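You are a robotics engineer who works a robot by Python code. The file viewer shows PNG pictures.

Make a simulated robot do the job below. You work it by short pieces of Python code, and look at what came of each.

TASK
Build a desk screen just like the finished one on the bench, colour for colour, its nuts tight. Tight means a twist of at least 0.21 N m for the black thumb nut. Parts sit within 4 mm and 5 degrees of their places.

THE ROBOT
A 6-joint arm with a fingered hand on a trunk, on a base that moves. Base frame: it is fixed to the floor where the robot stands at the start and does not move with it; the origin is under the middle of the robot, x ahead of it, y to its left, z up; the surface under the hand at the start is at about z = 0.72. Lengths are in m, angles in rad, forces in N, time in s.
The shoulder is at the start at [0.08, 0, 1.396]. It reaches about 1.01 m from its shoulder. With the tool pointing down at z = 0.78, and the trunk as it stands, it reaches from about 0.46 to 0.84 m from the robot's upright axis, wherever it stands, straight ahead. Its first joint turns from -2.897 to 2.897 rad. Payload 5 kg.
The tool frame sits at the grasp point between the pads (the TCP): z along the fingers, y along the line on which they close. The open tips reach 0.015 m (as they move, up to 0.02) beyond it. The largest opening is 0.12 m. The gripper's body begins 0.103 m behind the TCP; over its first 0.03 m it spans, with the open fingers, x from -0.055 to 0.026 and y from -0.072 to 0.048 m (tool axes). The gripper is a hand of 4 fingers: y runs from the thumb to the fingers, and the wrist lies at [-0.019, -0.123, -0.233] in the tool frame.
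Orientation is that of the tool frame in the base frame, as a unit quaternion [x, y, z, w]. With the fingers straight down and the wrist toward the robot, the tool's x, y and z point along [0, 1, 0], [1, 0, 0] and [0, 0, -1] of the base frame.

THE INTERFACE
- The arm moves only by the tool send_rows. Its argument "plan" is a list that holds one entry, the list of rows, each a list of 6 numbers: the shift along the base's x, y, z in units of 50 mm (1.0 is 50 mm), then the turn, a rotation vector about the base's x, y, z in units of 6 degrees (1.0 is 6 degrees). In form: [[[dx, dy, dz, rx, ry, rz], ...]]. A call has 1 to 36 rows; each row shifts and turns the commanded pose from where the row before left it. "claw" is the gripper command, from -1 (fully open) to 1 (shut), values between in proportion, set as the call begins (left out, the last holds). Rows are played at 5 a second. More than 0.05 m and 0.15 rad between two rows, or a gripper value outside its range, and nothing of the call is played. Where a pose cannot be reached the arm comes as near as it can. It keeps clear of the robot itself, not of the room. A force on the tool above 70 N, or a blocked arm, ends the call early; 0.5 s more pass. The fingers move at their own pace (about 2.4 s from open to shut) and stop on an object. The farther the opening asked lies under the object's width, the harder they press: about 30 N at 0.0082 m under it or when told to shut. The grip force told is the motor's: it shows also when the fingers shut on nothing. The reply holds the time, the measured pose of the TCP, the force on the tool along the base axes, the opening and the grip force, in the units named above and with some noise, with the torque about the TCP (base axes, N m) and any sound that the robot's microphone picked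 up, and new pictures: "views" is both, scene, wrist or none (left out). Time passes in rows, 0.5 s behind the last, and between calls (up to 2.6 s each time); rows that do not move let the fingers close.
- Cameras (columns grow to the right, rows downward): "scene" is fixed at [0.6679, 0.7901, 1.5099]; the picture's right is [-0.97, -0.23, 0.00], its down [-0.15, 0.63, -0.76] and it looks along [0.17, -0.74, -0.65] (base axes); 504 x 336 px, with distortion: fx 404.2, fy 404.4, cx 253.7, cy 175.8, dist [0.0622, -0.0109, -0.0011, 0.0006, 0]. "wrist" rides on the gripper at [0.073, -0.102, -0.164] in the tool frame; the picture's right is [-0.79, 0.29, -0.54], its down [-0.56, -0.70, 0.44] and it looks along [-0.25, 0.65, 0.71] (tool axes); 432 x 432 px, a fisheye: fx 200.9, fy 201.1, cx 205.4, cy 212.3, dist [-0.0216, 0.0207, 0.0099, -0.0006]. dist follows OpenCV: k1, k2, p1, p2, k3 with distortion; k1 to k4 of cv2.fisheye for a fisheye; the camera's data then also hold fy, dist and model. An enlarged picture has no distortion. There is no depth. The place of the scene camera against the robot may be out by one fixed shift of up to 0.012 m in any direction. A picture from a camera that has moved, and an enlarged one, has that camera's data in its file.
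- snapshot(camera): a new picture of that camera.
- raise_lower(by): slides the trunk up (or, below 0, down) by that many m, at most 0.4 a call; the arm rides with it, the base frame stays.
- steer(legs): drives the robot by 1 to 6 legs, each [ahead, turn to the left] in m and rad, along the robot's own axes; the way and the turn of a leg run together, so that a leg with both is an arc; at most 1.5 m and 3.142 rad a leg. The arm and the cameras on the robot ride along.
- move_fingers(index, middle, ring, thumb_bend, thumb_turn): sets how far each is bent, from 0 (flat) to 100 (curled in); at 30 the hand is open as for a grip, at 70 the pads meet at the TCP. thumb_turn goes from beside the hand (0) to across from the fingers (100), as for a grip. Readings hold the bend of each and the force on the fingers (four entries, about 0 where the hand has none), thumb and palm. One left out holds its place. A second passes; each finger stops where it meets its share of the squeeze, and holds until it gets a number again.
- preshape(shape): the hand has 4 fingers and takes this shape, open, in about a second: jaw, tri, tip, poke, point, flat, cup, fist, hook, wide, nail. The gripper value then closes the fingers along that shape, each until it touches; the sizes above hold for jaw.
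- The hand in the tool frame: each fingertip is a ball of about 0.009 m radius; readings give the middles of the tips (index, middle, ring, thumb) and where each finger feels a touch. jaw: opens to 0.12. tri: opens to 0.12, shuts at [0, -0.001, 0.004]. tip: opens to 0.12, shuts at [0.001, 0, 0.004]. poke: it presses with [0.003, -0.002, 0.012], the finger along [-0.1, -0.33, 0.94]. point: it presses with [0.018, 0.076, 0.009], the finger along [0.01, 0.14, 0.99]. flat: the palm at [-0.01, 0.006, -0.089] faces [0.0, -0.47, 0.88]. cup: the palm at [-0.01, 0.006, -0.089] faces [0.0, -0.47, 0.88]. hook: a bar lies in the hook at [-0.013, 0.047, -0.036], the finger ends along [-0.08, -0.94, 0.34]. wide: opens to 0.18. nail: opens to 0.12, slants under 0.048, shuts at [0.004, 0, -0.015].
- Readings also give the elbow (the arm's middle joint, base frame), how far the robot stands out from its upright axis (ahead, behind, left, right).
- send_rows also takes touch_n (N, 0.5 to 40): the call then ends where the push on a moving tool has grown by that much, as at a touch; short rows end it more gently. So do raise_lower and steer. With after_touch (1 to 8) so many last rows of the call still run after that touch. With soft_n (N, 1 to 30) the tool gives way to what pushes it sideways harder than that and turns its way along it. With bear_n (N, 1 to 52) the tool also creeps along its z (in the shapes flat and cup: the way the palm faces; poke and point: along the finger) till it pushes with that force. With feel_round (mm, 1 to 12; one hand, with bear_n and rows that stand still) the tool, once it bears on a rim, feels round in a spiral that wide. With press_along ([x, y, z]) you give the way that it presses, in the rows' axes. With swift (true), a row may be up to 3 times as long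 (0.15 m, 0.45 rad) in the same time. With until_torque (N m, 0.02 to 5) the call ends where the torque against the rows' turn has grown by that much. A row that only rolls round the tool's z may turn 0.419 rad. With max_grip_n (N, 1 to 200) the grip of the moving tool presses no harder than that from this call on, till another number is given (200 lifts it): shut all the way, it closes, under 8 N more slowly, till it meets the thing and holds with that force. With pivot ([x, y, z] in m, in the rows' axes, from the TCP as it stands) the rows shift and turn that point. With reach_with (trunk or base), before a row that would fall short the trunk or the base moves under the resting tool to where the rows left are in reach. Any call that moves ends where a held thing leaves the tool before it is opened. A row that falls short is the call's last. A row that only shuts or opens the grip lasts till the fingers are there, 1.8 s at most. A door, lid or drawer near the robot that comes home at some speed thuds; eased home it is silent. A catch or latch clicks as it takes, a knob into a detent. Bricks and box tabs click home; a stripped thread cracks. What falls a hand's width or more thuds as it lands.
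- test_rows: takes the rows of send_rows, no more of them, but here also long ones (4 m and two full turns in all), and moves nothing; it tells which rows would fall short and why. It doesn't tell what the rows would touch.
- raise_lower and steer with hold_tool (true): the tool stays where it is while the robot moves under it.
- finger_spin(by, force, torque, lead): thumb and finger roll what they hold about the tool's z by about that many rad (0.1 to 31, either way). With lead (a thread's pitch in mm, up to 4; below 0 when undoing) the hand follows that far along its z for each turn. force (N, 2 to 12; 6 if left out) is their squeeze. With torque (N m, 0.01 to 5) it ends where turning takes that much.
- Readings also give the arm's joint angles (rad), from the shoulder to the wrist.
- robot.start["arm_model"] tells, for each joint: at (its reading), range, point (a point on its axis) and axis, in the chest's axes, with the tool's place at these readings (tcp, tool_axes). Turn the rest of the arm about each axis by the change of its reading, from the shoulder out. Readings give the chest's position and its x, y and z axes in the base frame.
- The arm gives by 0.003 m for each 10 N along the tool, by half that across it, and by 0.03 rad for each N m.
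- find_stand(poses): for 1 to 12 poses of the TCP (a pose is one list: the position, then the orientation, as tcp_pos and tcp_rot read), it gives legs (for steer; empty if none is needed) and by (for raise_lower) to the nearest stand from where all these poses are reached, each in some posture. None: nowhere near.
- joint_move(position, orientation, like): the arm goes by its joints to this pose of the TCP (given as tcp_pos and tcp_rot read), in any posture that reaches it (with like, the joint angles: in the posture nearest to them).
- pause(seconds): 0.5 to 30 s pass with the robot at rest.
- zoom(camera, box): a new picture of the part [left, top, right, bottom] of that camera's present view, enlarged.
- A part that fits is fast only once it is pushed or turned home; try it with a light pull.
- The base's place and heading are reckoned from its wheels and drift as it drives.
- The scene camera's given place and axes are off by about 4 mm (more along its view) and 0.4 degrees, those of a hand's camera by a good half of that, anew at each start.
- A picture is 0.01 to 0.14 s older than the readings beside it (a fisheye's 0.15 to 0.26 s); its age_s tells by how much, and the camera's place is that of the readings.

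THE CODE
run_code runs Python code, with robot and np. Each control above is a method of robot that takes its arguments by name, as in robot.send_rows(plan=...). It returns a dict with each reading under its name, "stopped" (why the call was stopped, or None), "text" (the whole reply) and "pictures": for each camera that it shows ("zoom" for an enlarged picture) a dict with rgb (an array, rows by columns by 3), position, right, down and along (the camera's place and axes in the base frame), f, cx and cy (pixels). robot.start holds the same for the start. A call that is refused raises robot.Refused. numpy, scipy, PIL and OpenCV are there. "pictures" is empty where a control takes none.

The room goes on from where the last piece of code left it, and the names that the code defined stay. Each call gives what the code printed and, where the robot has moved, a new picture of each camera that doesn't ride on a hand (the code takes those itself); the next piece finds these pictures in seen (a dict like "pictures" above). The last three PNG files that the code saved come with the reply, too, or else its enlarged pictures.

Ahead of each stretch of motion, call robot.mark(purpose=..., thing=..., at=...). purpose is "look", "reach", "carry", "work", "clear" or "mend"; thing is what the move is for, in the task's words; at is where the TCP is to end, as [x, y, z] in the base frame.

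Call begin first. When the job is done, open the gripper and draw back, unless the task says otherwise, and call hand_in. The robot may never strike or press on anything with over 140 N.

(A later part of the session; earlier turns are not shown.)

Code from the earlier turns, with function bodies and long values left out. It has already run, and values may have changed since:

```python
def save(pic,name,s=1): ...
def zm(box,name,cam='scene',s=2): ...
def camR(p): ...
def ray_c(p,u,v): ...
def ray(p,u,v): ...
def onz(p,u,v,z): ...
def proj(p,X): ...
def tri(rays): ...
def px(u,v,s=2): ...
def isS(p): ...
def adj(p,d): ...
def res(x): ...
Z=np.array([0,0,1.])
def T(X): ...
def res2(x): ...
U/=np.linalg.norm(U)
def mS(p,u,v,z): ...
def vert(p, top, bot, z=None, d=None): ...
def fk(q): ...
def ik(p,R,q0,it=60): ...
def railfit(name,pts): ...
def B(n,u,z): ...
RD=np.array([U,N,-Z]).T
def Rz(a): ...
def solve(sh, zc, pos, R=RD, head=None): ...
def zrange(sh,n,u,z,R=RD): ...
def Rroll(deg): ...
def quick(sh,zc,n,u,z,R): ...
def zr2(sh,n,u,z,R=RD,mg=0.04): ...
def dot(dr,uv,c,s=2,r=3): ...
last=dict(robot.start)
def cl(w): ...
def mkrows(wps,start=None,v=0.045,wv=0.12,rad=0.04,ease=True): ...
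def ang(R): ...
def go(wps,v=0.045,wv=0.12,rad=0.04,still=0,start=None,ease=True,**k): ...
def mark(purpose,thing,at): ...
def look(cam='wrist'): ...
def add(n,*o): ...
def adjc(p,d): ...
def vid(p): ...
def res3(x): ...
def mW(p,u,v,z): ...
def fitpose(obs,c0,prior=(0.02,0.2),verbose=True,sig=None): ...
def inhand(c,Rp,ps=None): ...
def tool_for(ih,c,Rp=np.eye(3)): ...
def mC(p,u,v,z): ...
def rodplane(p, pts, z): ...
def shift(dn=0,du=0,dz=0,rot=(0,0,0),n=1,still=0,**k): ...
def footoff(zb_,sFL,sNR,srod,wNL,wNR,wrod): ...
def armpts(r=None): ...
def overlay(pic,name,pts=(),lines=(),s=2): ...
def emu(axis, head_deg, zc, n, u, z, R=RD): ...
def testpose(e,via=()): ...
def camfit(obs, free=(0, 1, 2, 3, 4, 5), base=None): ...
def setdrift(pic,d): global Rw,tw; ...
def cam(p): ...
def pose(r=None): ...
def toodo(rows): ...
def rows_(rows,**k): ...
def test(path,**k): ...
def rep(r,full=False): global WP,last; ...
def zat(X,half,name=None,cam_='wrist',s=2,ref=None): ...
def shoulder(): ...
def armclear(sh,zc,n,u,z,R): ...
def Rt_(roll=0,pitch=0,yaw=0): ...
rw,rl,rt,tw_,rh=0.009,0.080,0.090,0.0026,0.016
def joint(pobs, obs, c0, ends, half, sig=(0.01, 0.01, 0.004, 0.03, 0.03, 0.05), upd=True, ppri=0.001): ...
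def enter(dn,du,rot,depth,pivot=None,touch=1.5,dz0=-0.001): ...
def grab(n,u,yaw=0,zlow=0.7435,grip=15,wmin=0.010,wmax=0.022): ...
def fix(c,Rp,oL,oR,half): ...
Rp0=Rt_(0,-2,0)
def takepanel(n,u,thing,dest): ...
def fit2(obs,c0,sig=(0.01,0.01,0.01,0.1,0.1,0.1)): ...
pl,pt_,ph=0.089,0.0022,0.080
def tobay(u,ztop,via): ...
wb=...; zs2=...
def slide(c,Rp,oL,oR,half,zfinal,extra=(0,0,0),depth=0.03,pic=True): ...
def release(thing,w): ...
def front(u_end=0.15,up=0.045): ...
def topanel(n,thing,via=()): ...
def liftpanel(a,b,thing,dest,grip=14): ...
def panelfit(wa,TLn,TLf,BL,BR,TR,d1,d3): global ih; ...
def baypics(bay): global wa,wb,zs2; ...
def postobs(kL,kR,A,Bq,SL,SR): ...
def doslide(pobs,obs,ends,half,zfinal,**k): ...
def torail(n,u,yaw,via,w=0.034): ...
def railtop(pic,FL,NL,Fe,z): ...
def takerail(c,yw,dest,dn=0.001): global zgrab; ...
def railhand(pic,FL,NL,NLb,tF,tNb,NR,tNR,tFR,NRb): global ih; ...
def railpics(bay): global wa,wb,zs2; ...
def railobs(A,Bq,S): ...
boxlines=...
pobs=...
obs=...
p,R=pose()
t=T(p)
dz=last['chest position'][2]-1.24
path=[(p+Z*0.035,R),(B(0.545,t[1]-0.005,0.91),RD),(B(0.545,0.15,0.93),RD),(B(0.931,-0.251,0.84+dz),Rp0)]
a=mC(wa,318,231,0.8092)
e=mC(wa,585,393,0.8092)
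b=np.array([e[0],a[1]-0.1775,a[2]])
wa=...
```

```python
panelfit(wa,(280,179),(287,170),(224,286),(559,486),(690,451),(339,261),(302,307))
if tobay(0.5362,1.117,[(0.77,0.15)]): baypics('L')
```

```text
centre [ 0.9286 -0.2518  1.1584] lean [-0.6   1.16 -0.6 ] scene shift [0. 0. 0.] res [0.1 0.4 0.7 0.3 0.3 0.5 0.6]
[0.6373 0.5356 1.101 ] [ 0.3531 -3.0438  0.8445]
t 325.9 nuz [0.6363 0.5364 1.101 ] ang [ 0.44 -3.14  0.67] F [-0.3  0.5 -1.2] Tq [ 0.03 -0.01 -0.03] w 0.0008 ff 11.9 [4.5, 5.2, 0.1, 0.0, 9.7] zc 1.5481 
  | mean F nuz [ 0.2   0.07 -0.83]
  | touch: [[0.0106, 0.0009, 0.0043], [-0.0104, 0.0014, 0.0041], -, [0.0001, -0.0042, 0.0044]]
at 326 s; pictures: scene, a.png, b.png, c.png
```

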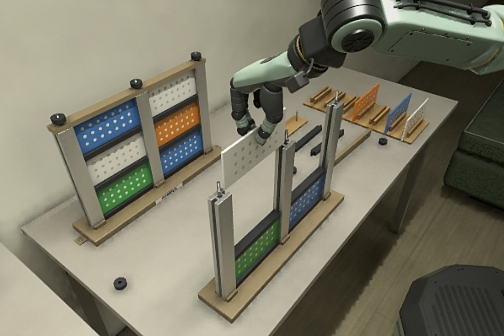

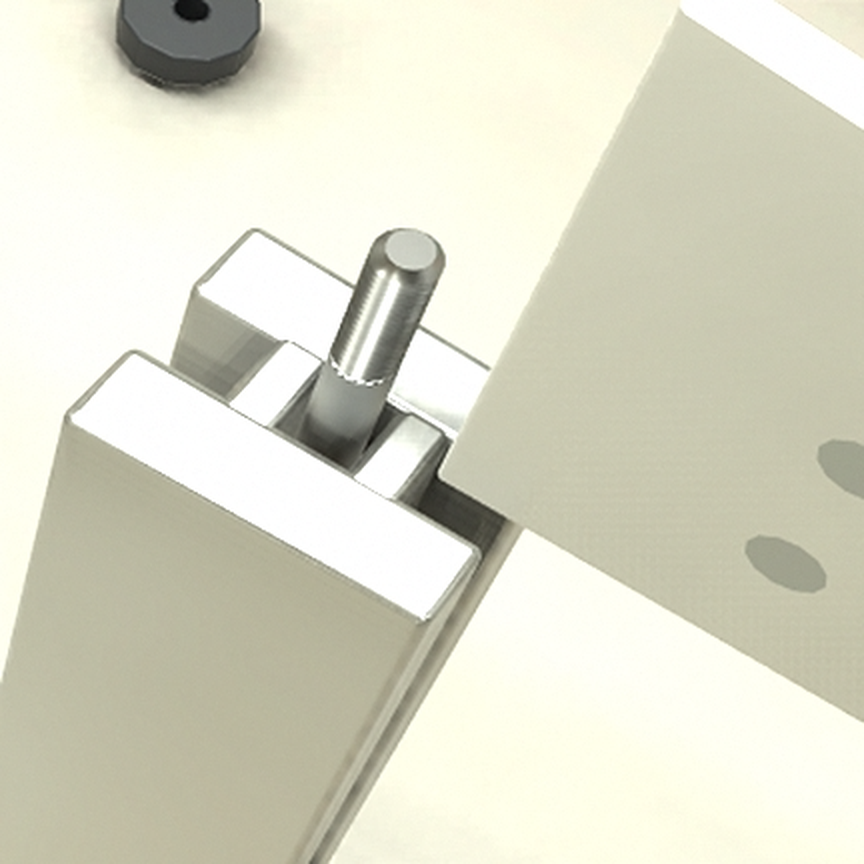

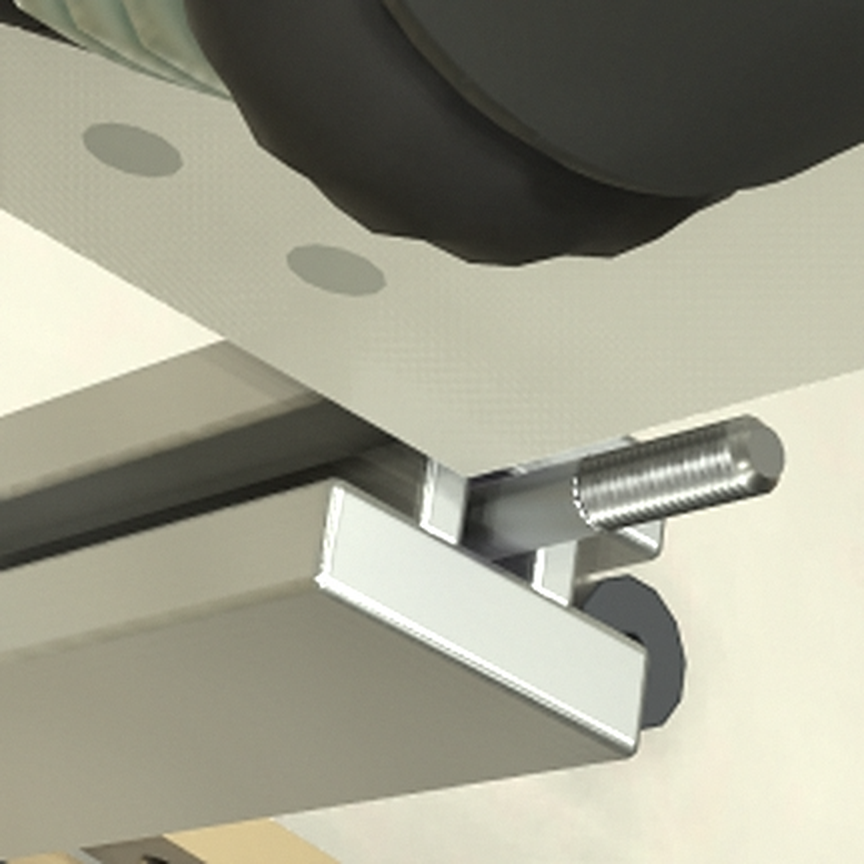

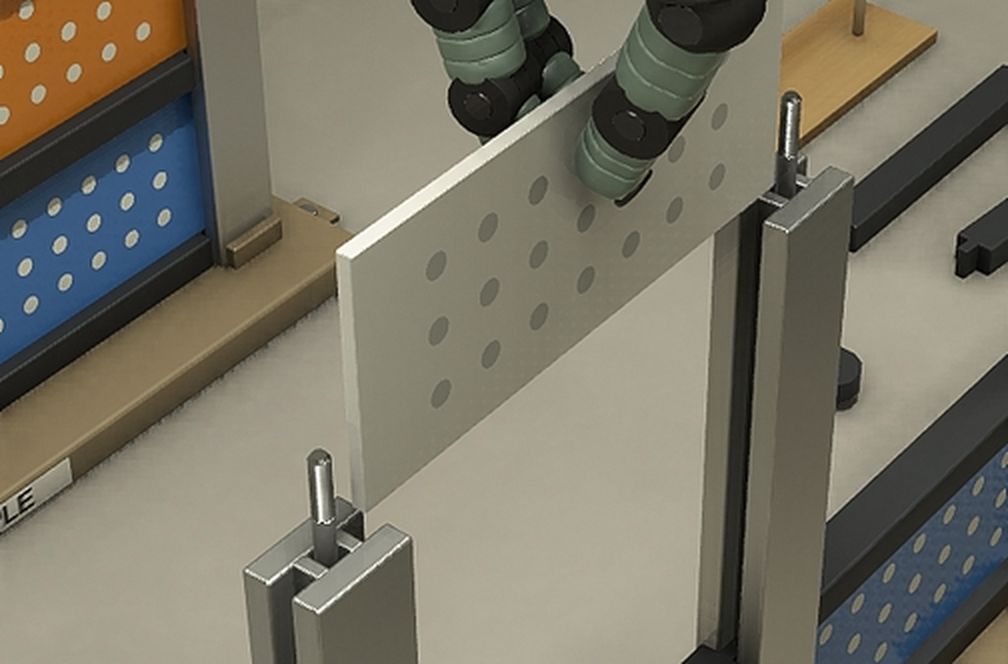

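```python
def slide(c,Rp,oL,oR,half,zfinal,extra=(0,0,0),depth=0.03,touch=1.6):
    k=fix(c,Rp,oL,oR,half);k['rot']=tuple(np.array(k['rot'])+extra)
    z0=pose()[0][2];travel=c[2]-zfinal
    r=enter(depth=depth,**k)
    if r['stopped'] is not None: print('stopped at entry');return False
    left=travel-(z0-pose()[0][2])
    if left>0.03: r=rep(robot.raise_lower(by=-float(left-0.010)))
    left=travel-(z0-pose()[0][2])
    r=shift(0,0,-(left+0.006),n=int(np.ceil((left+0.006)/0.0024)),touch_n=touch)
    print('went',z0-pose()[0][2],'of',travel)
    return True
def panelobs(A,Bq,S):
    mA=[(-pt_,pl,-ph),(-pt_,pl,0),(-pt_,.06,-.06)];mB=[(-pt_,-pl,-ph),(-pt_,-.06,-.06),(-pt_,-.04,-.06)]
    mS=[(-pt_,pl,0),(pt_,pl,0),(-pt_,pl,-ph),(-pt_,.06,-.02),(-pt_,.06,-.06),(-pt_,-.06,-.04),(-pt_,-.06,-.06)]
    return [(m,pic,*q) for ms,pic,uv in[(mA,wa,A),(mB,wb,Bq),(mS,zs2,S)] for m,q in zip(ms,uv) if q]
pobs=postobs(1,2,[(254,227),(191,291),(132,348),(64,420),(425,625),(482,551)],[(330,479),(316,582),(637,755),(648,649)],[(243,569),(315,614),(412,538),(387,524)],[(764,221),(789,233),(853,175),(830,166)])
obs=panelobs([(439,477),(678,10),(786,563)],[(470,479),(336,270),(133,150)],[(350,258),(336,250),(367,512),(436,266),(440,393),(719,116),(717,176)])
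ok=doslide(pobs,obs,(1,2),ph,0.9325)
wc=zat(pose()[0]-Z*0.02,110,'a.png')
```

```text
part [0.6328 0.5358 1.1175] lean [-0.1  -0.04  0.31] cam [ 0.     -0.0005  0.0013] [-0.05  0.23  0.02] maxres [1.2 0.3 0.9 1.7 1.  0.5 0.8 0.6 0.6 1.  0.7 0.7 0.6 1.  0.7 0.4 1.8 0.5 1.5 1.  0.6 0.9 0.6 0.7 0.6 0.6 0.6 1.  0.8 0.5 0.1]
{1: (array([0.6336, 0.6359]), -0.4), 2: (array([0.6335, 0.4366]), 1.6)}
left end off [-0.001  -0.0002  0.0076] right end off [ 0.0003 -0.0009  0.0079]
t 328.6 nuz [0.6379 0.5374 1.0713] ang [ 0.44 -3.14  0.1 ] F [ 0.3 -0.7 -0.6] Tq [ 0.02 -0.01  0.  ] w 0.0008 ff 11.4 [4.7, 5.0, 0.0, 0.1, 9.7] zc 1.5481 
  | touch: [[0.0114, 0.001, 0.0033], [-0.0113, 0.0012, 0.0045], -, [-0.0002, -0.0036, 0.0044]]
t 330.9 nuz [0.639  0.5369 0.9259] ang [ 0.54 -3.2   0.26] F [ 0.7  0.8 -1.5] Tq [ 0.    0.02 -0.01] w 0.0008 ff 12.0 [4.5, 5.1, 0.0, 0.0, 9.7] zc 1.4061 
  | touch: [[0.0113, 0.0017, 0.004], [-0.0109, 0.0011, 0.0044], -, [0.0001, -0.0039, 0.0047]]
t 332.5 nuz [0.6374 0.5386 0.9181] ang [ 0.54 -3.2   0.1 ] F [ 0.3  0.9 -0.5] Tq [ 0.01 -0.   -0.03] w 0.0008 ff 12.2 [4.5, 5.2, 0.1, 0.0, 10.1] zc 1.4061 STOP
  | touch: [[0.0111, 0.0005, 0.0038], [-0.0106, 0.0008, 0.0044], -, [-0.0013, -0.0039, 0.0037]]
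  | stopped in row 6: the force on the tool changed by as much as was asked; the commanded pose now lies on the row's line, as far along as the tool got
went 0.18290000000000006 of 0.18500888512636504
at 333 s; pictures: scene, a.png
```

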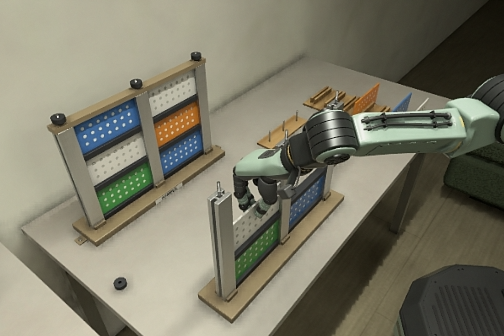

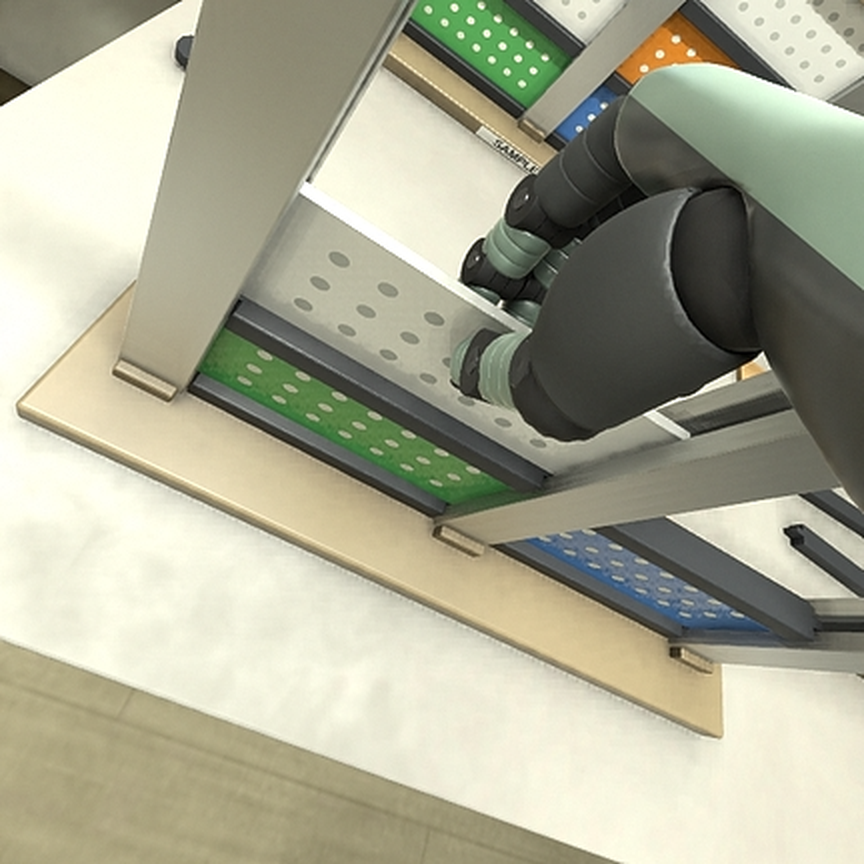

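```python
def front(u_end=0.15,up=0.045):
    p,R=pose();t=T(p);z=max(t[2]+up+0.012,0.88)
    v=[(p+Z*up,R),(B(0.545,t[1]-0.005,z),RD)]
    if t[1]-u_end>0.05: v.append((B(0.545,u_end,min(z,0.92)),RD))
    return v
release('white panel',0.022)
if topanel(0.751,'orange panel',front()):
    wa=zat(B(0.751,-0.23,0.80),90,'a.png')
    zs=zat(B(0.6335,0.50,0.86),22,None,'scene')
    overlay(zs,'b.png',[],boxlines((0.6335,0.536,0.8525),rw,rl,rh,'red')+boxlines((0.6335,0.536,0.9325),pt_,pl,ph,'cyan'))
```

```text
t 334.2 nuz [0.6374 0.5386 0.9181] ang [ 0.54 -3.2   0.1 ] F [-0.   0.1 -0.1] Tq [ 0.02 -0.    0.01] w 0.023 ff 0.0 [0.0, 0.0, 0.0, 0.1, 0.0] zc 1.4061 
  | mean F nuz [-0.08  0.12  0.09]
t 339.9 nuz [ 0.7506 -0.2524  0.8366] ang [-0.09 -1.85  0.35] F [-0.3 -0.1  1.1] Tq [-0.03  0.01  0.  ] w 0.023 ff 0.1 [0.0, 0.0, 0.1, 0.1, 0.1] zc 1.4061 
  | mean F nuz [ 0.06 -0.42 -0.35]
at 340 s; pictures: scene, a.png, b.png
```

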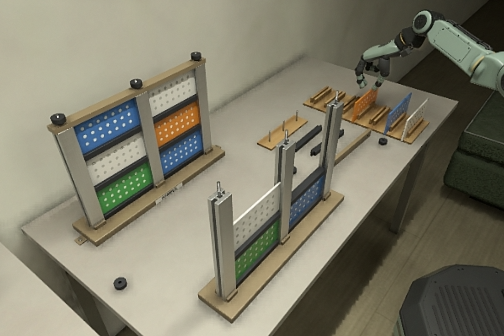

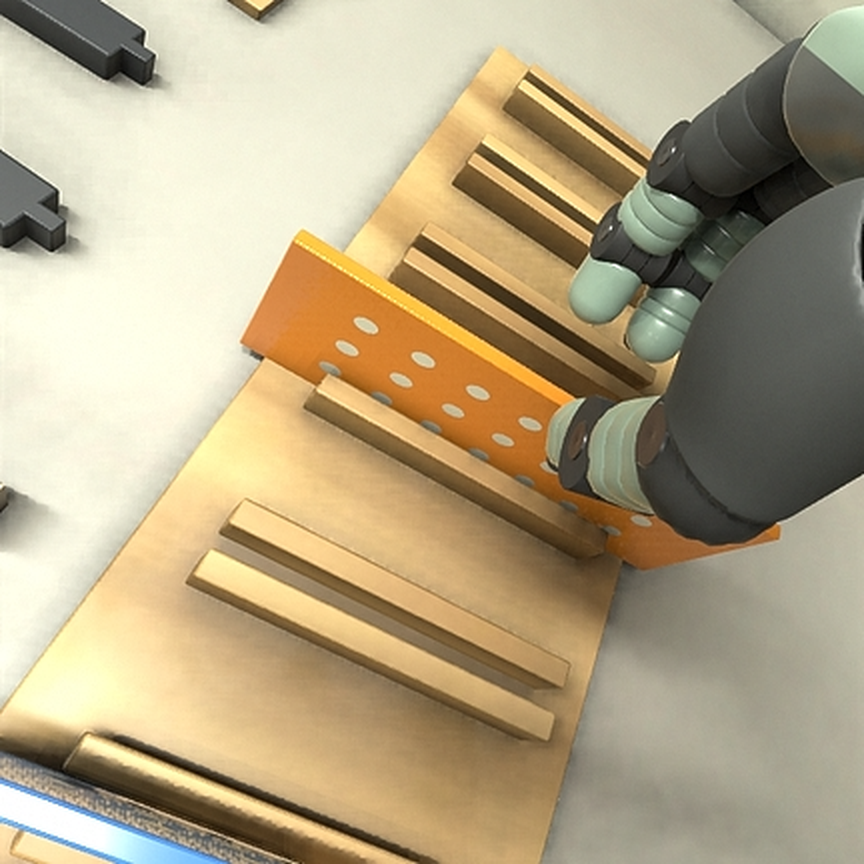

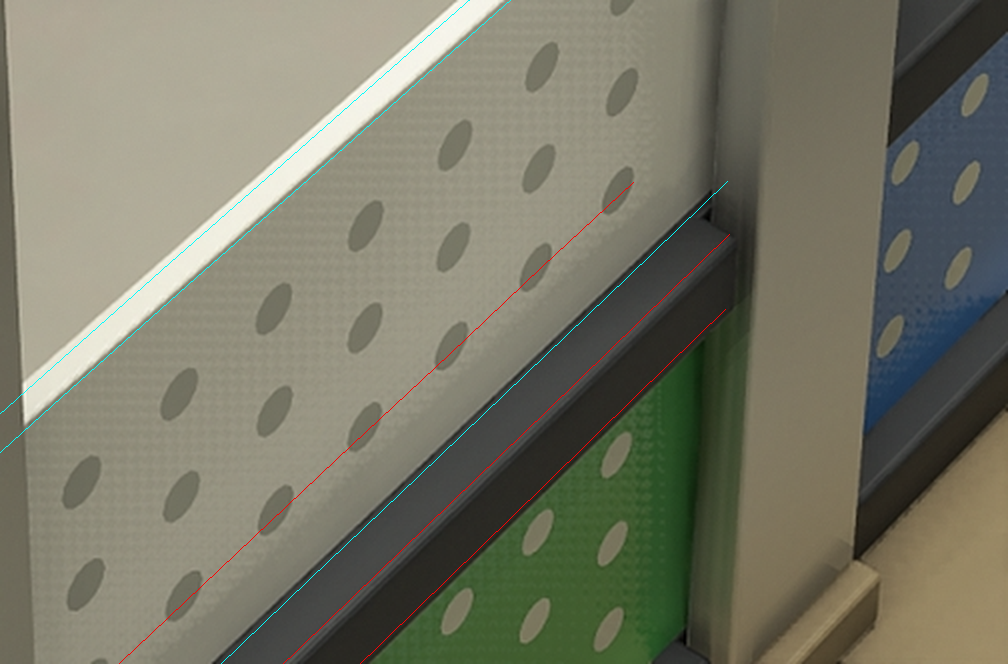

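```python
a,b=mC(wa,298,234,0.8092),mC(wa,779,535,0.8092);print(a,b)
if liftpanel(a,b,'orange panel',B(0.634,0.336,0.915)):
    wa=zat(pose()[0]-Z*0.02,110,'a.png')
```

```text
[ 0.7487 -0.1626  0.8092] [ 0.7477 -0.3391  0.8092]
t 341.0 nuz [ 0.7502 -0.2507  0.7927] ang [-0.09 -1.85  0.26] F [-0.5 -0.3  0.8] Tq [0.04 0.02 0.03] w 0.023 ff 0.1 [0.0, 0.1, 0.0, 0.0, 0.0] zc 1.4061 
t 342.9 nuz [ 0.7501 -0.2513  0.7911] ang [-0.09 -1.85  0.26] F [ 0.6 -1.3  0.1] Tq [ 0.03 -0.02 -0.04] w 0.0026 ff 12.4 [5.8, 3.8, 0.0, 0.0, 9.4] zc 1.4061 
  | mean F nuz [ 0.11 -0.12 -0.02]
  | touch: [[0.0112, 0.0005, 0.0049], [-0.0114, 0.0014, 0.0033], -, [0.0004, -0.0041, 0.0026]]
[[0.0111, 0.0073, 0.0045], [-0.0118, 0.0085, 0.0034], [-0.0334, -0.0069, -0.0734], [-0.0003, -0.0115, 0.0033]]
t 344.0 nuz [ 0.751  -0.2517  0.8315] ang [-0.19 -1.78  0.45] F [ 0.9 -0.  -0.4] Tq [-0.02 -0.02  0.01] w 0.0026 ff 12.3 [5.3, 4.5, 0.1, 0.0, 9.7] zc 1.4061 
  | touch: [[0.0121, 0.0008, 0.0041], [-0.0112, 0.0004, 0.0039], -, [0.0, -0.0038, 0.0032]]
t 346.3 nuz [ 0.7508 -0.2517  0.9739] ang [-0.19 -1.78  0.26] F [-0.5  0.6 -0.2] Tq [-0.   -0.02  0.  ] w 0.0026 ff 11.9 [5.3, 4.4, 0.0, 0.0, 9.8] zc 1.5499 
  | touch: [[0.0101, 0.0008, 0.0061], [-0.0119, 0.0015, 0.0048], -, [0.0001, -0.0042, 0.0032]]
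t 346.8 nuz [ 0.7505 -0.2521  0.9747] ang [-0.25 -1.88  0.35] F [ 0.2 -0.4 -0.5] Tq [-0.01  0.03  0.02] w 0.0013 ff 12.6 [5.6, 4.6, 0.0, 0.1, 10.3] zc 1.5499 
  | mean F nuz [ 0.11 -0.18 -0.69]
  | touch: [[0.0109, 0.0014, 0.0047], [-0.0111, 0.0024, 0.0037], -, [0.0001, -0.0037, 0.003]]
at 347 s; pictures: scene, a.png
```

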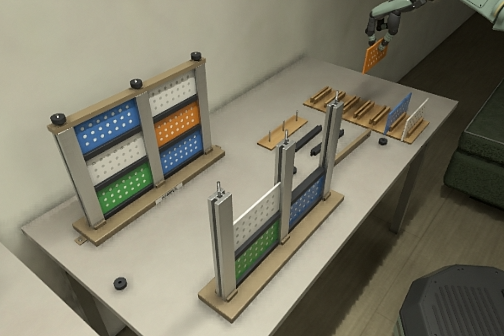

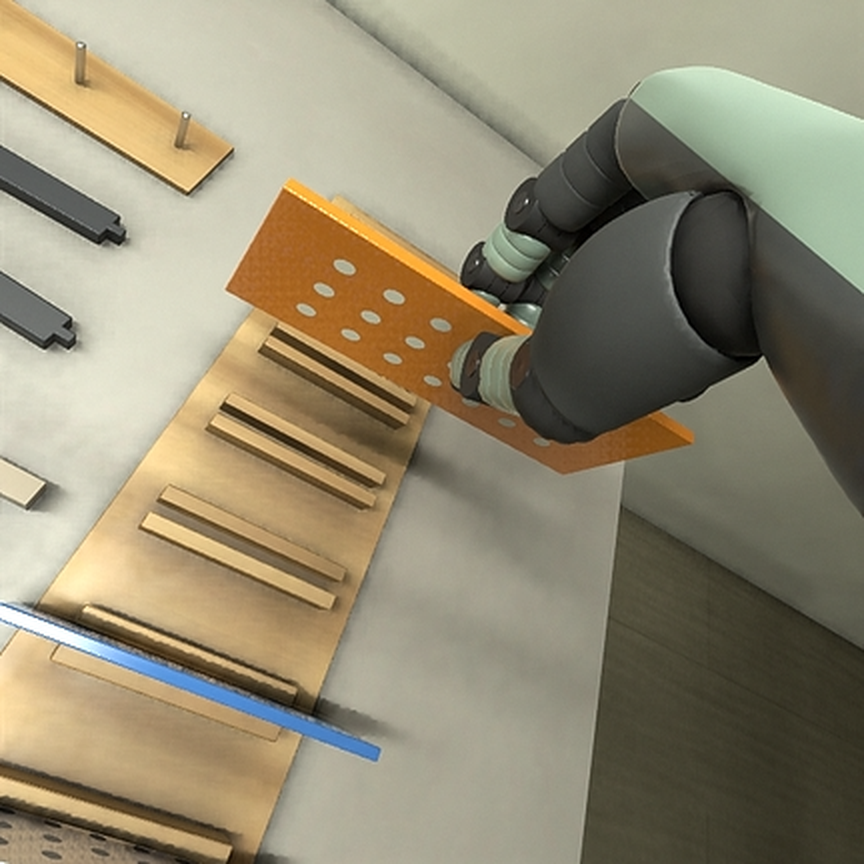

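```python
panelfit(wa,(284,187),(290,179),(226,290),(563,474),(694,443),(344,267),(306,310))
if tobay(0.3362,1.117,[(0.72,0.05)]): baypics('R')
```

```text
centre [ 0.7478 -0.2534  0.9917] lean [ 0.4  -0.02  2.15] scene shift [0. 0. 0.] res [0.6 0.5 0.6 0.2 0.2 0.5 0.7]
[0.6365 0.3373 1.1   ] [-0.6877 -1.8491 -1.7953]
t 351.4 nuz [0.6363 0.3367 1.0989] ang [-0.28 -2.14 -1.91] F [ 0.6 -0.2 -0.9] Tq [0.   0.   0.02] w 0.0012 ff 11.3 [5.5, 4.6, 0.1, 0.0, 10.1] zc 1.5499 
  | mean F nuz [ 0.24  0.18 -0.77]
  | touch: [[0.0103, 0.0005, 0.0048], [-0.0119, 0.0023, 0.0035], -, [-0.0001, -0.0038, 0.0023]]
at 351 s; pictures: scene, a.png, b.png, c.png
```

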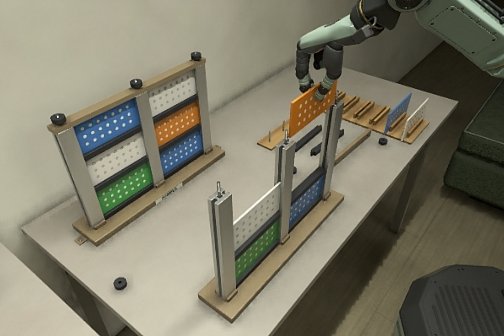

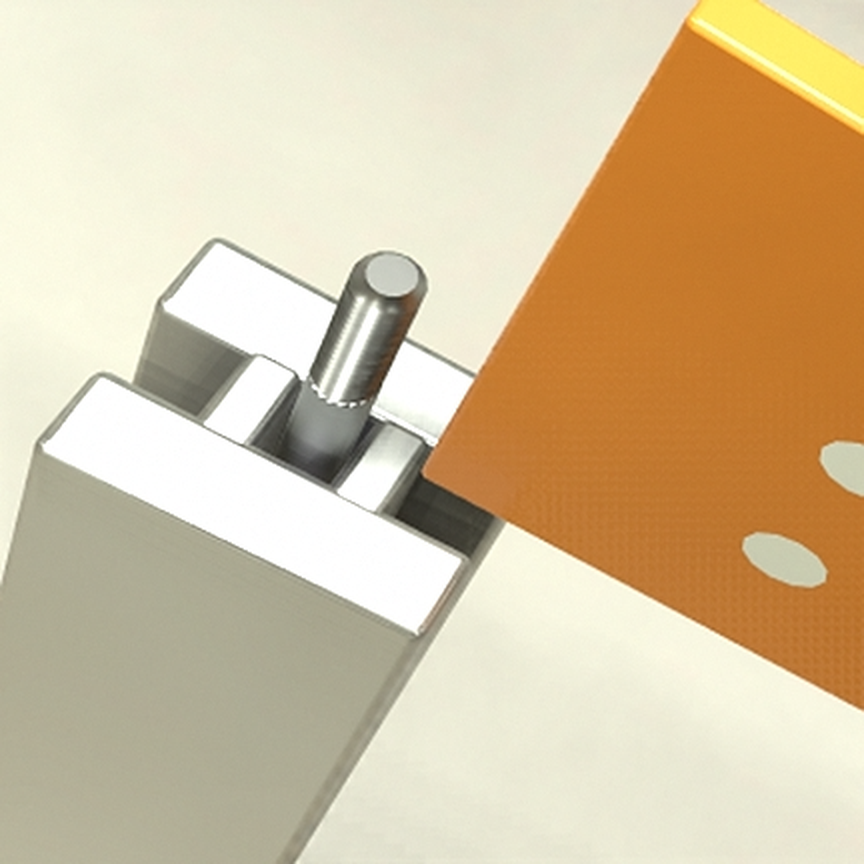

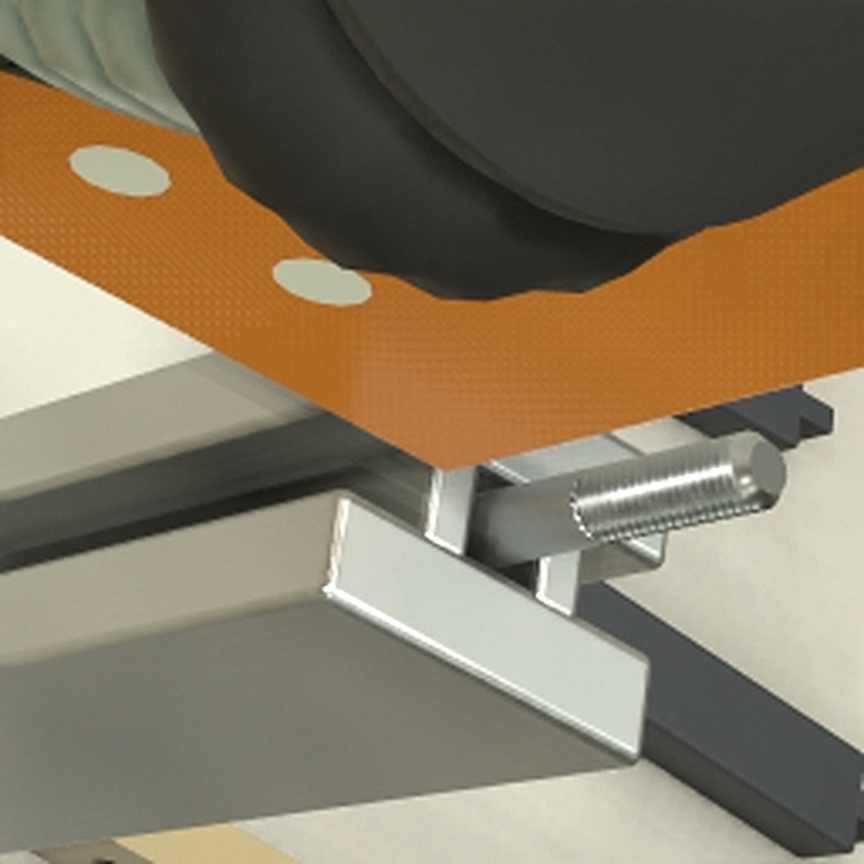

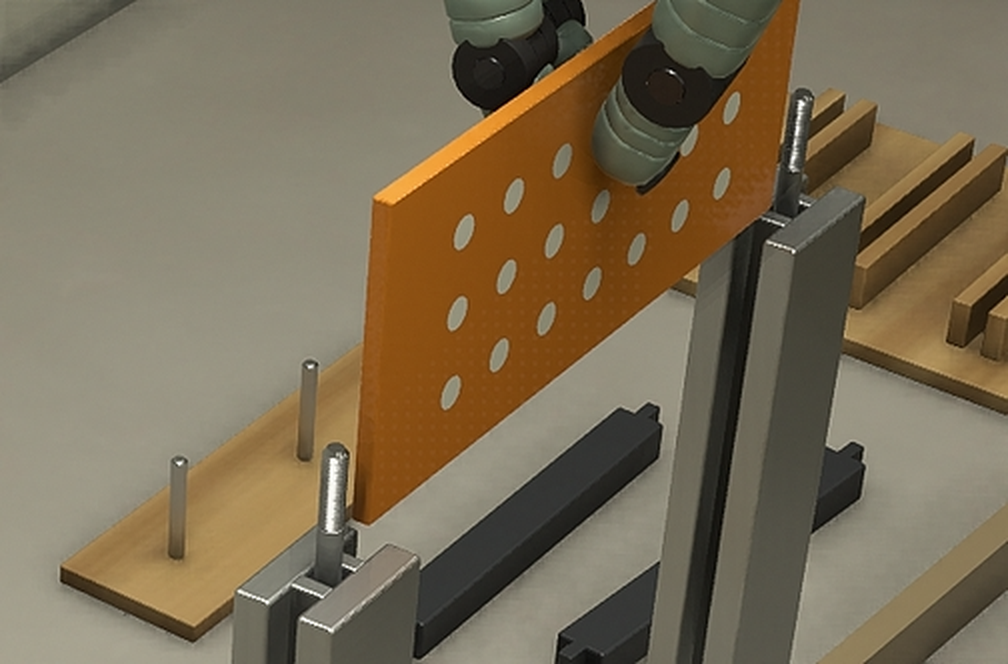

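```python
pobs=postobs(2,3,[(217,239),(161,303),(103,373),(39,445),(420,635),(468,560)],[(343,491),(328,594),(638,763),(649,657)],[(236,590),(331,632),(419,556),(388,545)],[(765,242),(793,252),(864,197),(838,188)])
obs=panelobs([(423,474),(689,22),(784,560)],[(446,471),(322,281),(120,171)],[(386,204),(373,198),(367,525),(463,232),(451,392),(732,108),(722,184)])
print(doslide(pobs,obs,(2,3),ph,0.9325))
```

```text
part [0.6342 0.3364 1.1167] lean [0.62 0.39 0.38] cam [0.0005 0.0001 0.0017] [0.02 0.01 0.  ] maxres [1.7 0.4 1.2 1.5 0.8 0.4 2.9 1.  1.2 1.6 2.7 0.7 1.2 0.6 0.8 1.  0.9 1.  1.8 0.6 1.7 0.9 1.1 0.7 1.  0.8 0.9 0.2 1.  1.2 1.1]
{2: (array([0.6334, 0.4366]), 0.6), 3: (array([0.6332, 0.2361]), -0.6)}
left end off [-0.0004  0.0006  0.0079] right end off [0.0009 0.0012 0.006 ]
t 354.4 nuz [0.6348 0.3379 1.0689] ang [-0.84 -2.59 -2.48] F [ 0.6  0.3 -0.3] Tq [0.   0.   0.01] w 0.0013 ff 12.4 [5.2, 5.0, 0.0, 0.0, 10.1] zc 1.5499 
  | touch: [[0.0111, 0.0008, 0.0042], [-0.0107, 0.0009, 0.0044], -, [-0.0002, -0.0046, 0.003]]
t 356.6 nuz [0.6347 0.3388 0.9256] ang [-1.09 -2.57 -2.32] F [-0.   0.1  0.7] Tq [-0.01 -0.    0.  ] w 0.0005 ff 12.1 [5.1, 4.8, 0.0, 0.1, 9.8] zc 1.4075 
  | touch: [[0.0114, 0.0014, 0.0051], [-0.0107, 0.0008, 0.0037], -, [0.0007, -0.0038, 0.0035]]
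t 358.5 nuz [0.6361 0.3397 0.9158] ang [-1.03 -2.47 -2.48] F [-0.1 -0.6 -0.8] Tq [-0.01 -0.04  0.02] w 0.0005 ff 12.3 [5.3, 4.8, 0.1, 0.0, 10.0] zc 1.4075 STOP
  | touch: [[0.0112, -0.0001, 0.0052], [-0.0104, 0.0013, 0.0037], -, [0.0002, -0.004, 0.0021]]
  | stopped in row 7: the force on the tool changed by as much as was asked; the commanded pose now lies on the row's line, as far along as the tool got
went 0.18310000000000004 of 0.184235945306234
True
at 358 s; pictures: scene
```

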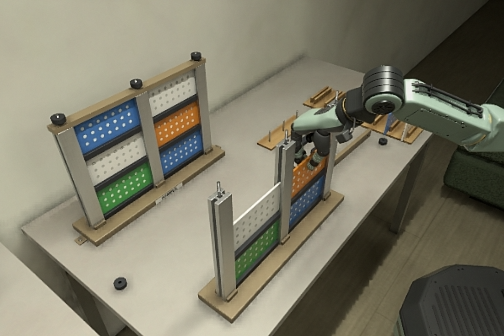

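```python
zs=zat(B(0.6335,0.38,0.88),45,None,'scene')
overlay(zs,'a.png',lines=boxlines((0.6335,0.3362,0.9325),0.0022,0.08,0.08,(255,0,255))+boxlines((0.6335,0.5362,0.9325),0.0022,0.08,0.08,(255,0,255)))
zb=zat(B(0.76,0.02,0.735),45,'b.png','scene')
```

```text
at 358 s; pictures: a.png, b.png
```

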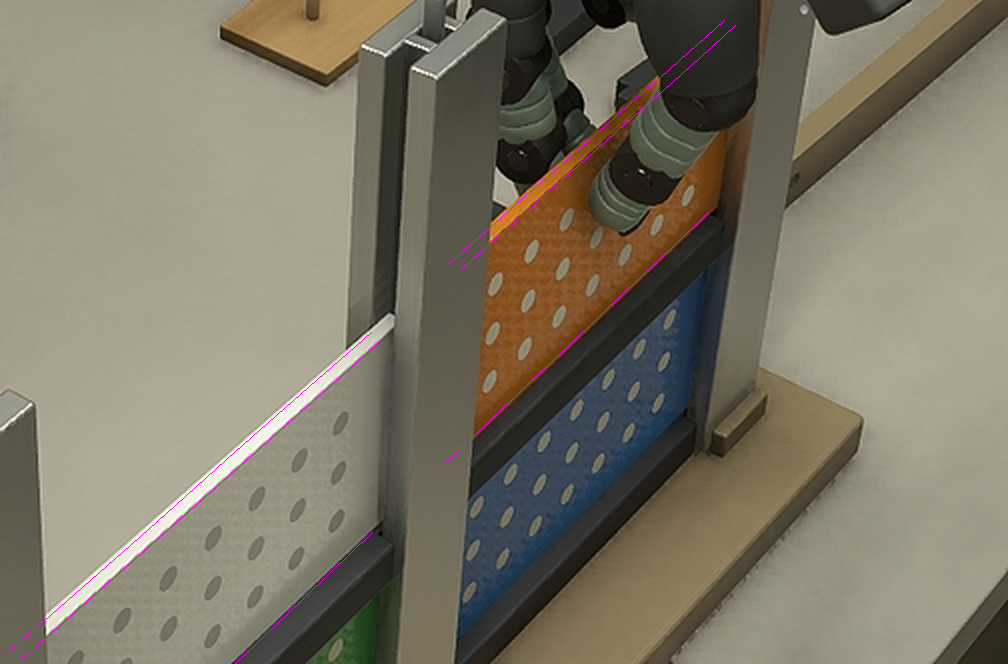

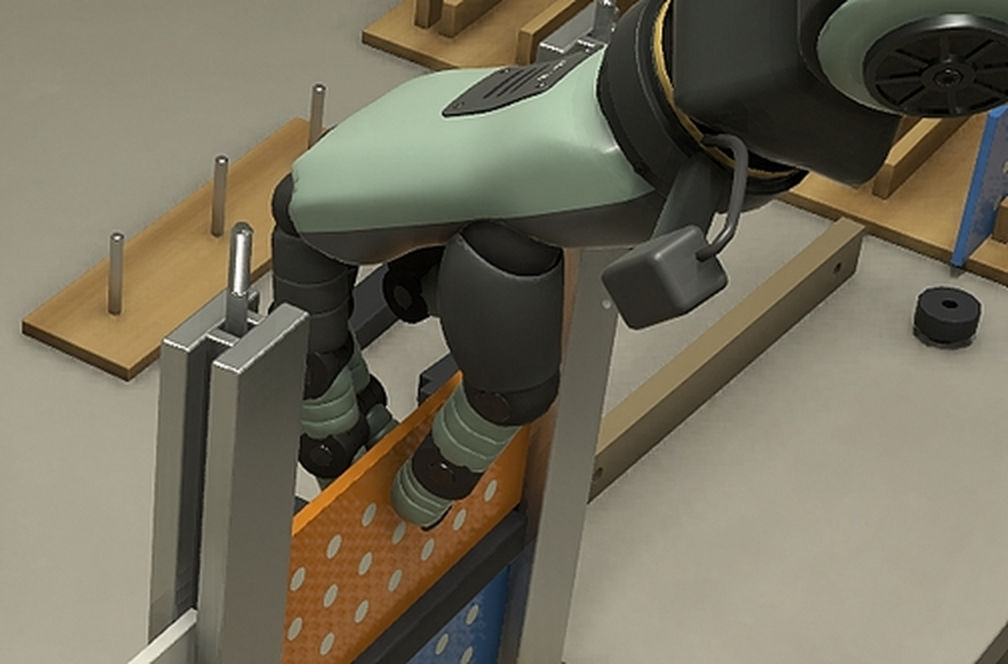

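```python
release('orange panel',0.022)
via=front(up=0.055)+[(B(0.66,0.06,0.89),RD)]
print([T(v[0]) for v in via])
if torail(0.822,0.021,0,via,w=0.032):
    wa=zat(B(0.822,0.03,0.737),90,'a.png')
```

```text
t 360.2 nuz [0.6353 0.3375 0.917 ] ang [-1.03 -2.47 -2.48] F [-0.1  0.9  0.3] Tq [-0.02  0.02  0.  ] w 0.0211 ff 0.1 [0.1, 0.0, 0.1, 0.0, 0.1] zc 1.4076 
  | mean F nuz [ 0.13  0.06 -0.02]
[array([0.6353, 0.3375, 0.972 ]), array([0.545 , 0.3325, 0.984 ]), array([0.545, 0.15 , 0.92 ]), array([0.66, 0.06, 0.89])]
t 364.9 nuz [0.823  0.0225 0.7674] ang [ 0.14 -0.63  0.19] F [-0.1  0.4  0.1] Tq [ 0.01  0.   -0.04] w 0.0299 ff 0.1 [0.0, 0.0, 0.0, 0.1, 0.0] zc 1.4076 
  | mean F nuz [ 0.39  0.06 -0.09]
at 365 s; pictures: scene, a.png
```

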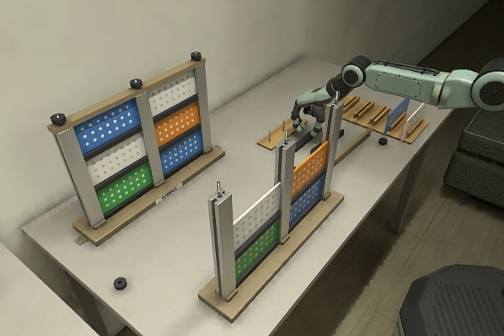

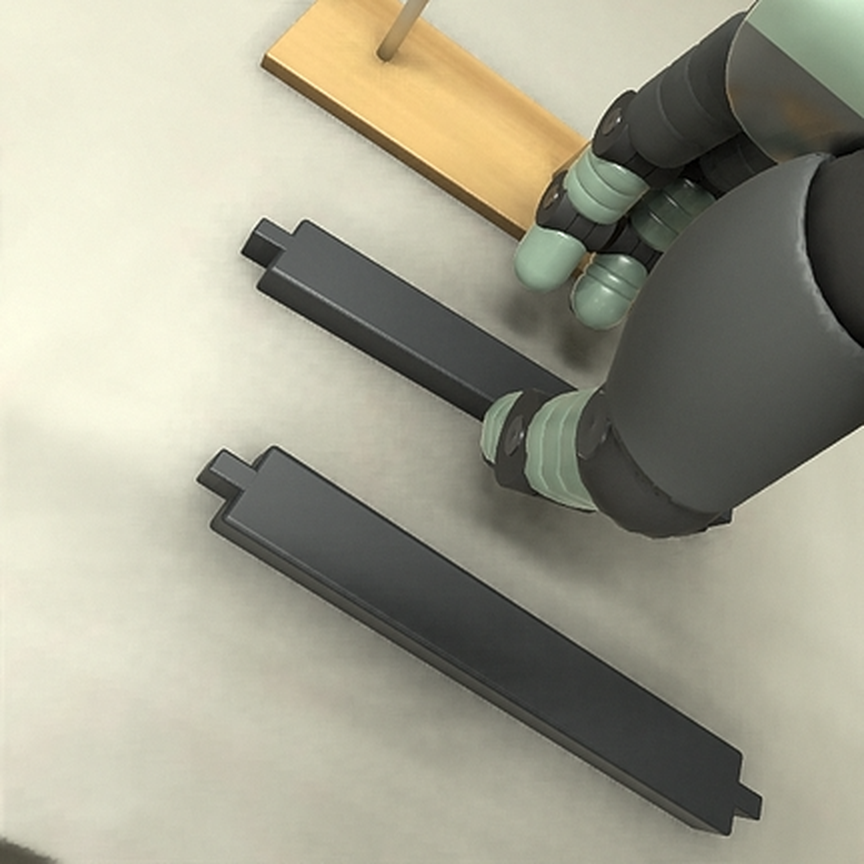

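```python
c2,yw2=railtop(wa,(275,446),(224,517),(742,752),0.737)
c,yw=railtop(wa,(305,219),(276,262),(575,387),0.737)
if abs(c[0]-0.822)<0.006 and abs(c[1]-0.016)<0.012 and abs(yw)<4:
    if takerail(c,yw,B(0.6338,0.5362,1.0535)):
        wa=zat(pose()[0]+U*0.01,100,'a.png')
```

```text
rail [ 0.7575 -0.0089  0.737 ] yaw -4.83 width 0.0185
rail [0.8238 0.0154 0.737 ] yaw 0.32 width 0.0162
t 365.9 nuz [0.8244 0.0188 0.7436] ang [ 0.04 -0.57  0.19] F [-0.9 -0.7  0.3] Tq [-0.01 -0.    0.  ] w 0.0299 ff 0.0 [0.1, 0.1, 0.1, 0.0, 0.1] zc 1.4076 
t 367.4 nuz [0.8244 0.0202 0.7355] ang [ 0.14 -0.63  0.19] F [-0.6 -0.5  0. ] Tq [-0.02  0.02 -0.02] w 0.0301 ff 0.1 [0.0, 0.1, 0.0, 0.0, 0.0] zc 1.4075 STOP
  | stopped in row 5: the force on the tool changed by as much as was asked; the commanded pose now lies on the row's line, as far along as the tool got
t 368.7 nuz [0.8245 0.0201 0.7357] ang [ 0.14 -0.63  0.19] F [0.3 0.6 1. ] Tq [ 0.02  0.02 -0.01] w 0.0134 ff 14.6 [9.1, 5.6, 0.0, 0.0, 14.5] zc 1.4076 
  | touch: [[0.012, 0.0072, 0.005], [-0.0112, 0.0078, 0.0044], -, [0.0, -0.0122, 0.0041]]
t 369.8 nuz [0.8232 0.0197 0.7868] ang [ 0.14 -0.63  0.19] F [ 0.  -0.8 -0.6] Tq [ 0.03  0.   -0.02] w 0.0124 ff 15.4 [8.7, 6.3, 0.1, 0.1, 15.0] zc 1.4075 
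  | touch: [[0.0121, 0.0066, 0.0055], [-0.0126, 0.0085, 0.0033], -, [0.0009, -0.0135, 0.0043]]
t 372.1 nuz [0.8237 0.0203 0.9286] ang [ 0.14 -0.63  0.19] F [ 0.4 -0.6 -0.2] Tq [ 0.03 -0.02 -0.01] w 0.0124 ff 15.2 [10.3, 5.2, 0.0, 0.0, 15.4] zc 1.5498 
  | touch: [[0.0116, 0.007, 0.0049], [-0.0129, 0.0083, 0.0035], -, [-0.0001, -0.0126, 0.0044]]
t 372.6 nuz [0.8235 0.0203 0.9289] ang [ 0.14 -0.63  0.19] F [-0.5 -0.4  0. ] Tq [0.03 0.   0.02] w 0.0124 ff 15.0 [10.2, 5.2, 0.0, 0.1, 15.3] zc 1.5498 
  | mean F nuz [-0.01  0.28 -0.79]
  | touch: [[0.0109, 0.0071, 0.0047], [-0.0121, 0.0068, 0.0044], -, [0.0004, -0.0132, 0.0038]]
at 373 s; pictures: scene, a.png
```

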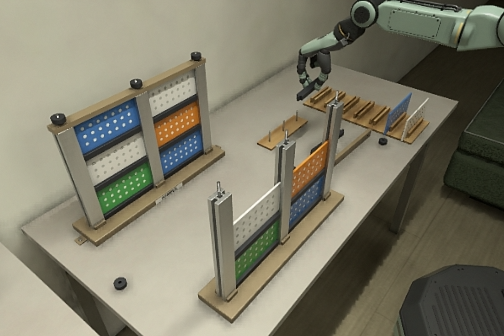

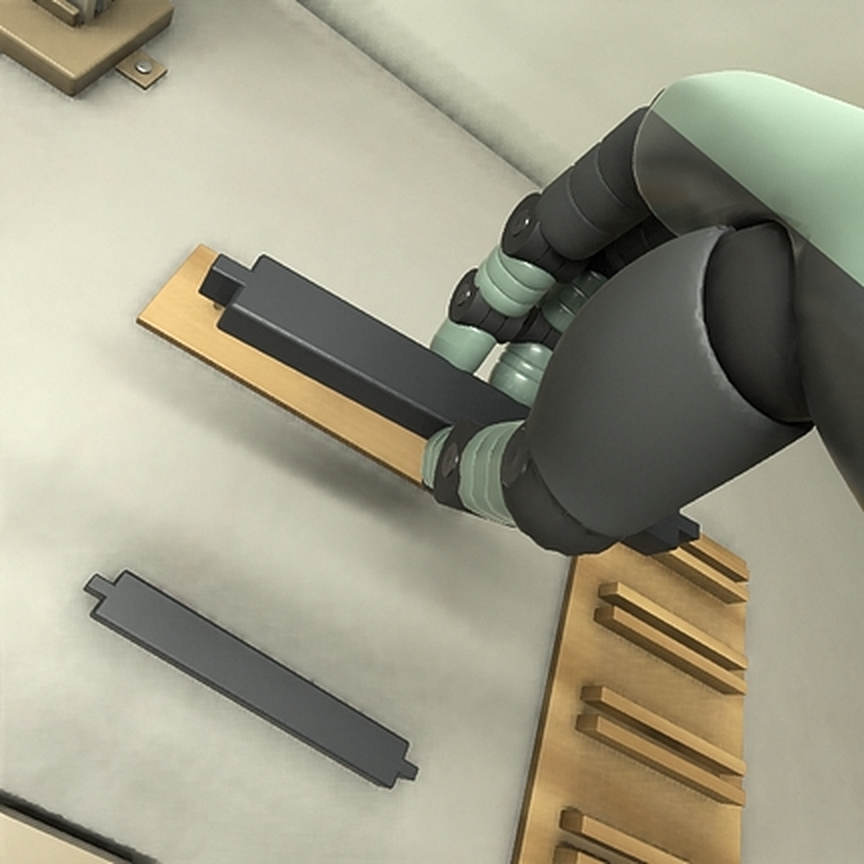

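```python
railhand(wa,(262,254),(229,306),(217,327),(221,254),(199,291),(671,548),(697,538),(699,525),(648,555))
if tobay(0.5362,1.0535,[(0.76,0.12),(0.69,0.48)]): railpics('L')
```

```text
centre [0.8208 0.0157 0.9272] lean [-1.05 -1.13  2.84] scene shift [0. 0. 0.] res [0.9 1.4 0.4 1.3 1.4 2.9 1.3 0.2 3.7]
[0.6368 0.5406 1.0552] [ 1.1725  0.488  -2.6506]
t 377.5 nuz [0.638  0.5411 1.0549] ang [ 1.17  0.34 -2.48] F [ 0.2 -0.  -1. ] Tq [0.01 0.   0.02] w 0.0121 ff 15.2 [9.9, 4.5, 0.1, 0.0, 14.3] zc 1.5499 
  | mean F nuz [ 0.15  0.16 -0.96]
  | touch: [[0.0109, 0.0072, 0.004], [-0.0128, 0.0084, 0.0049], -, [-0.0003, -0.0129, 0.0042]]
at 377 s; pictures: scene, a.png, b.png, c.png
```

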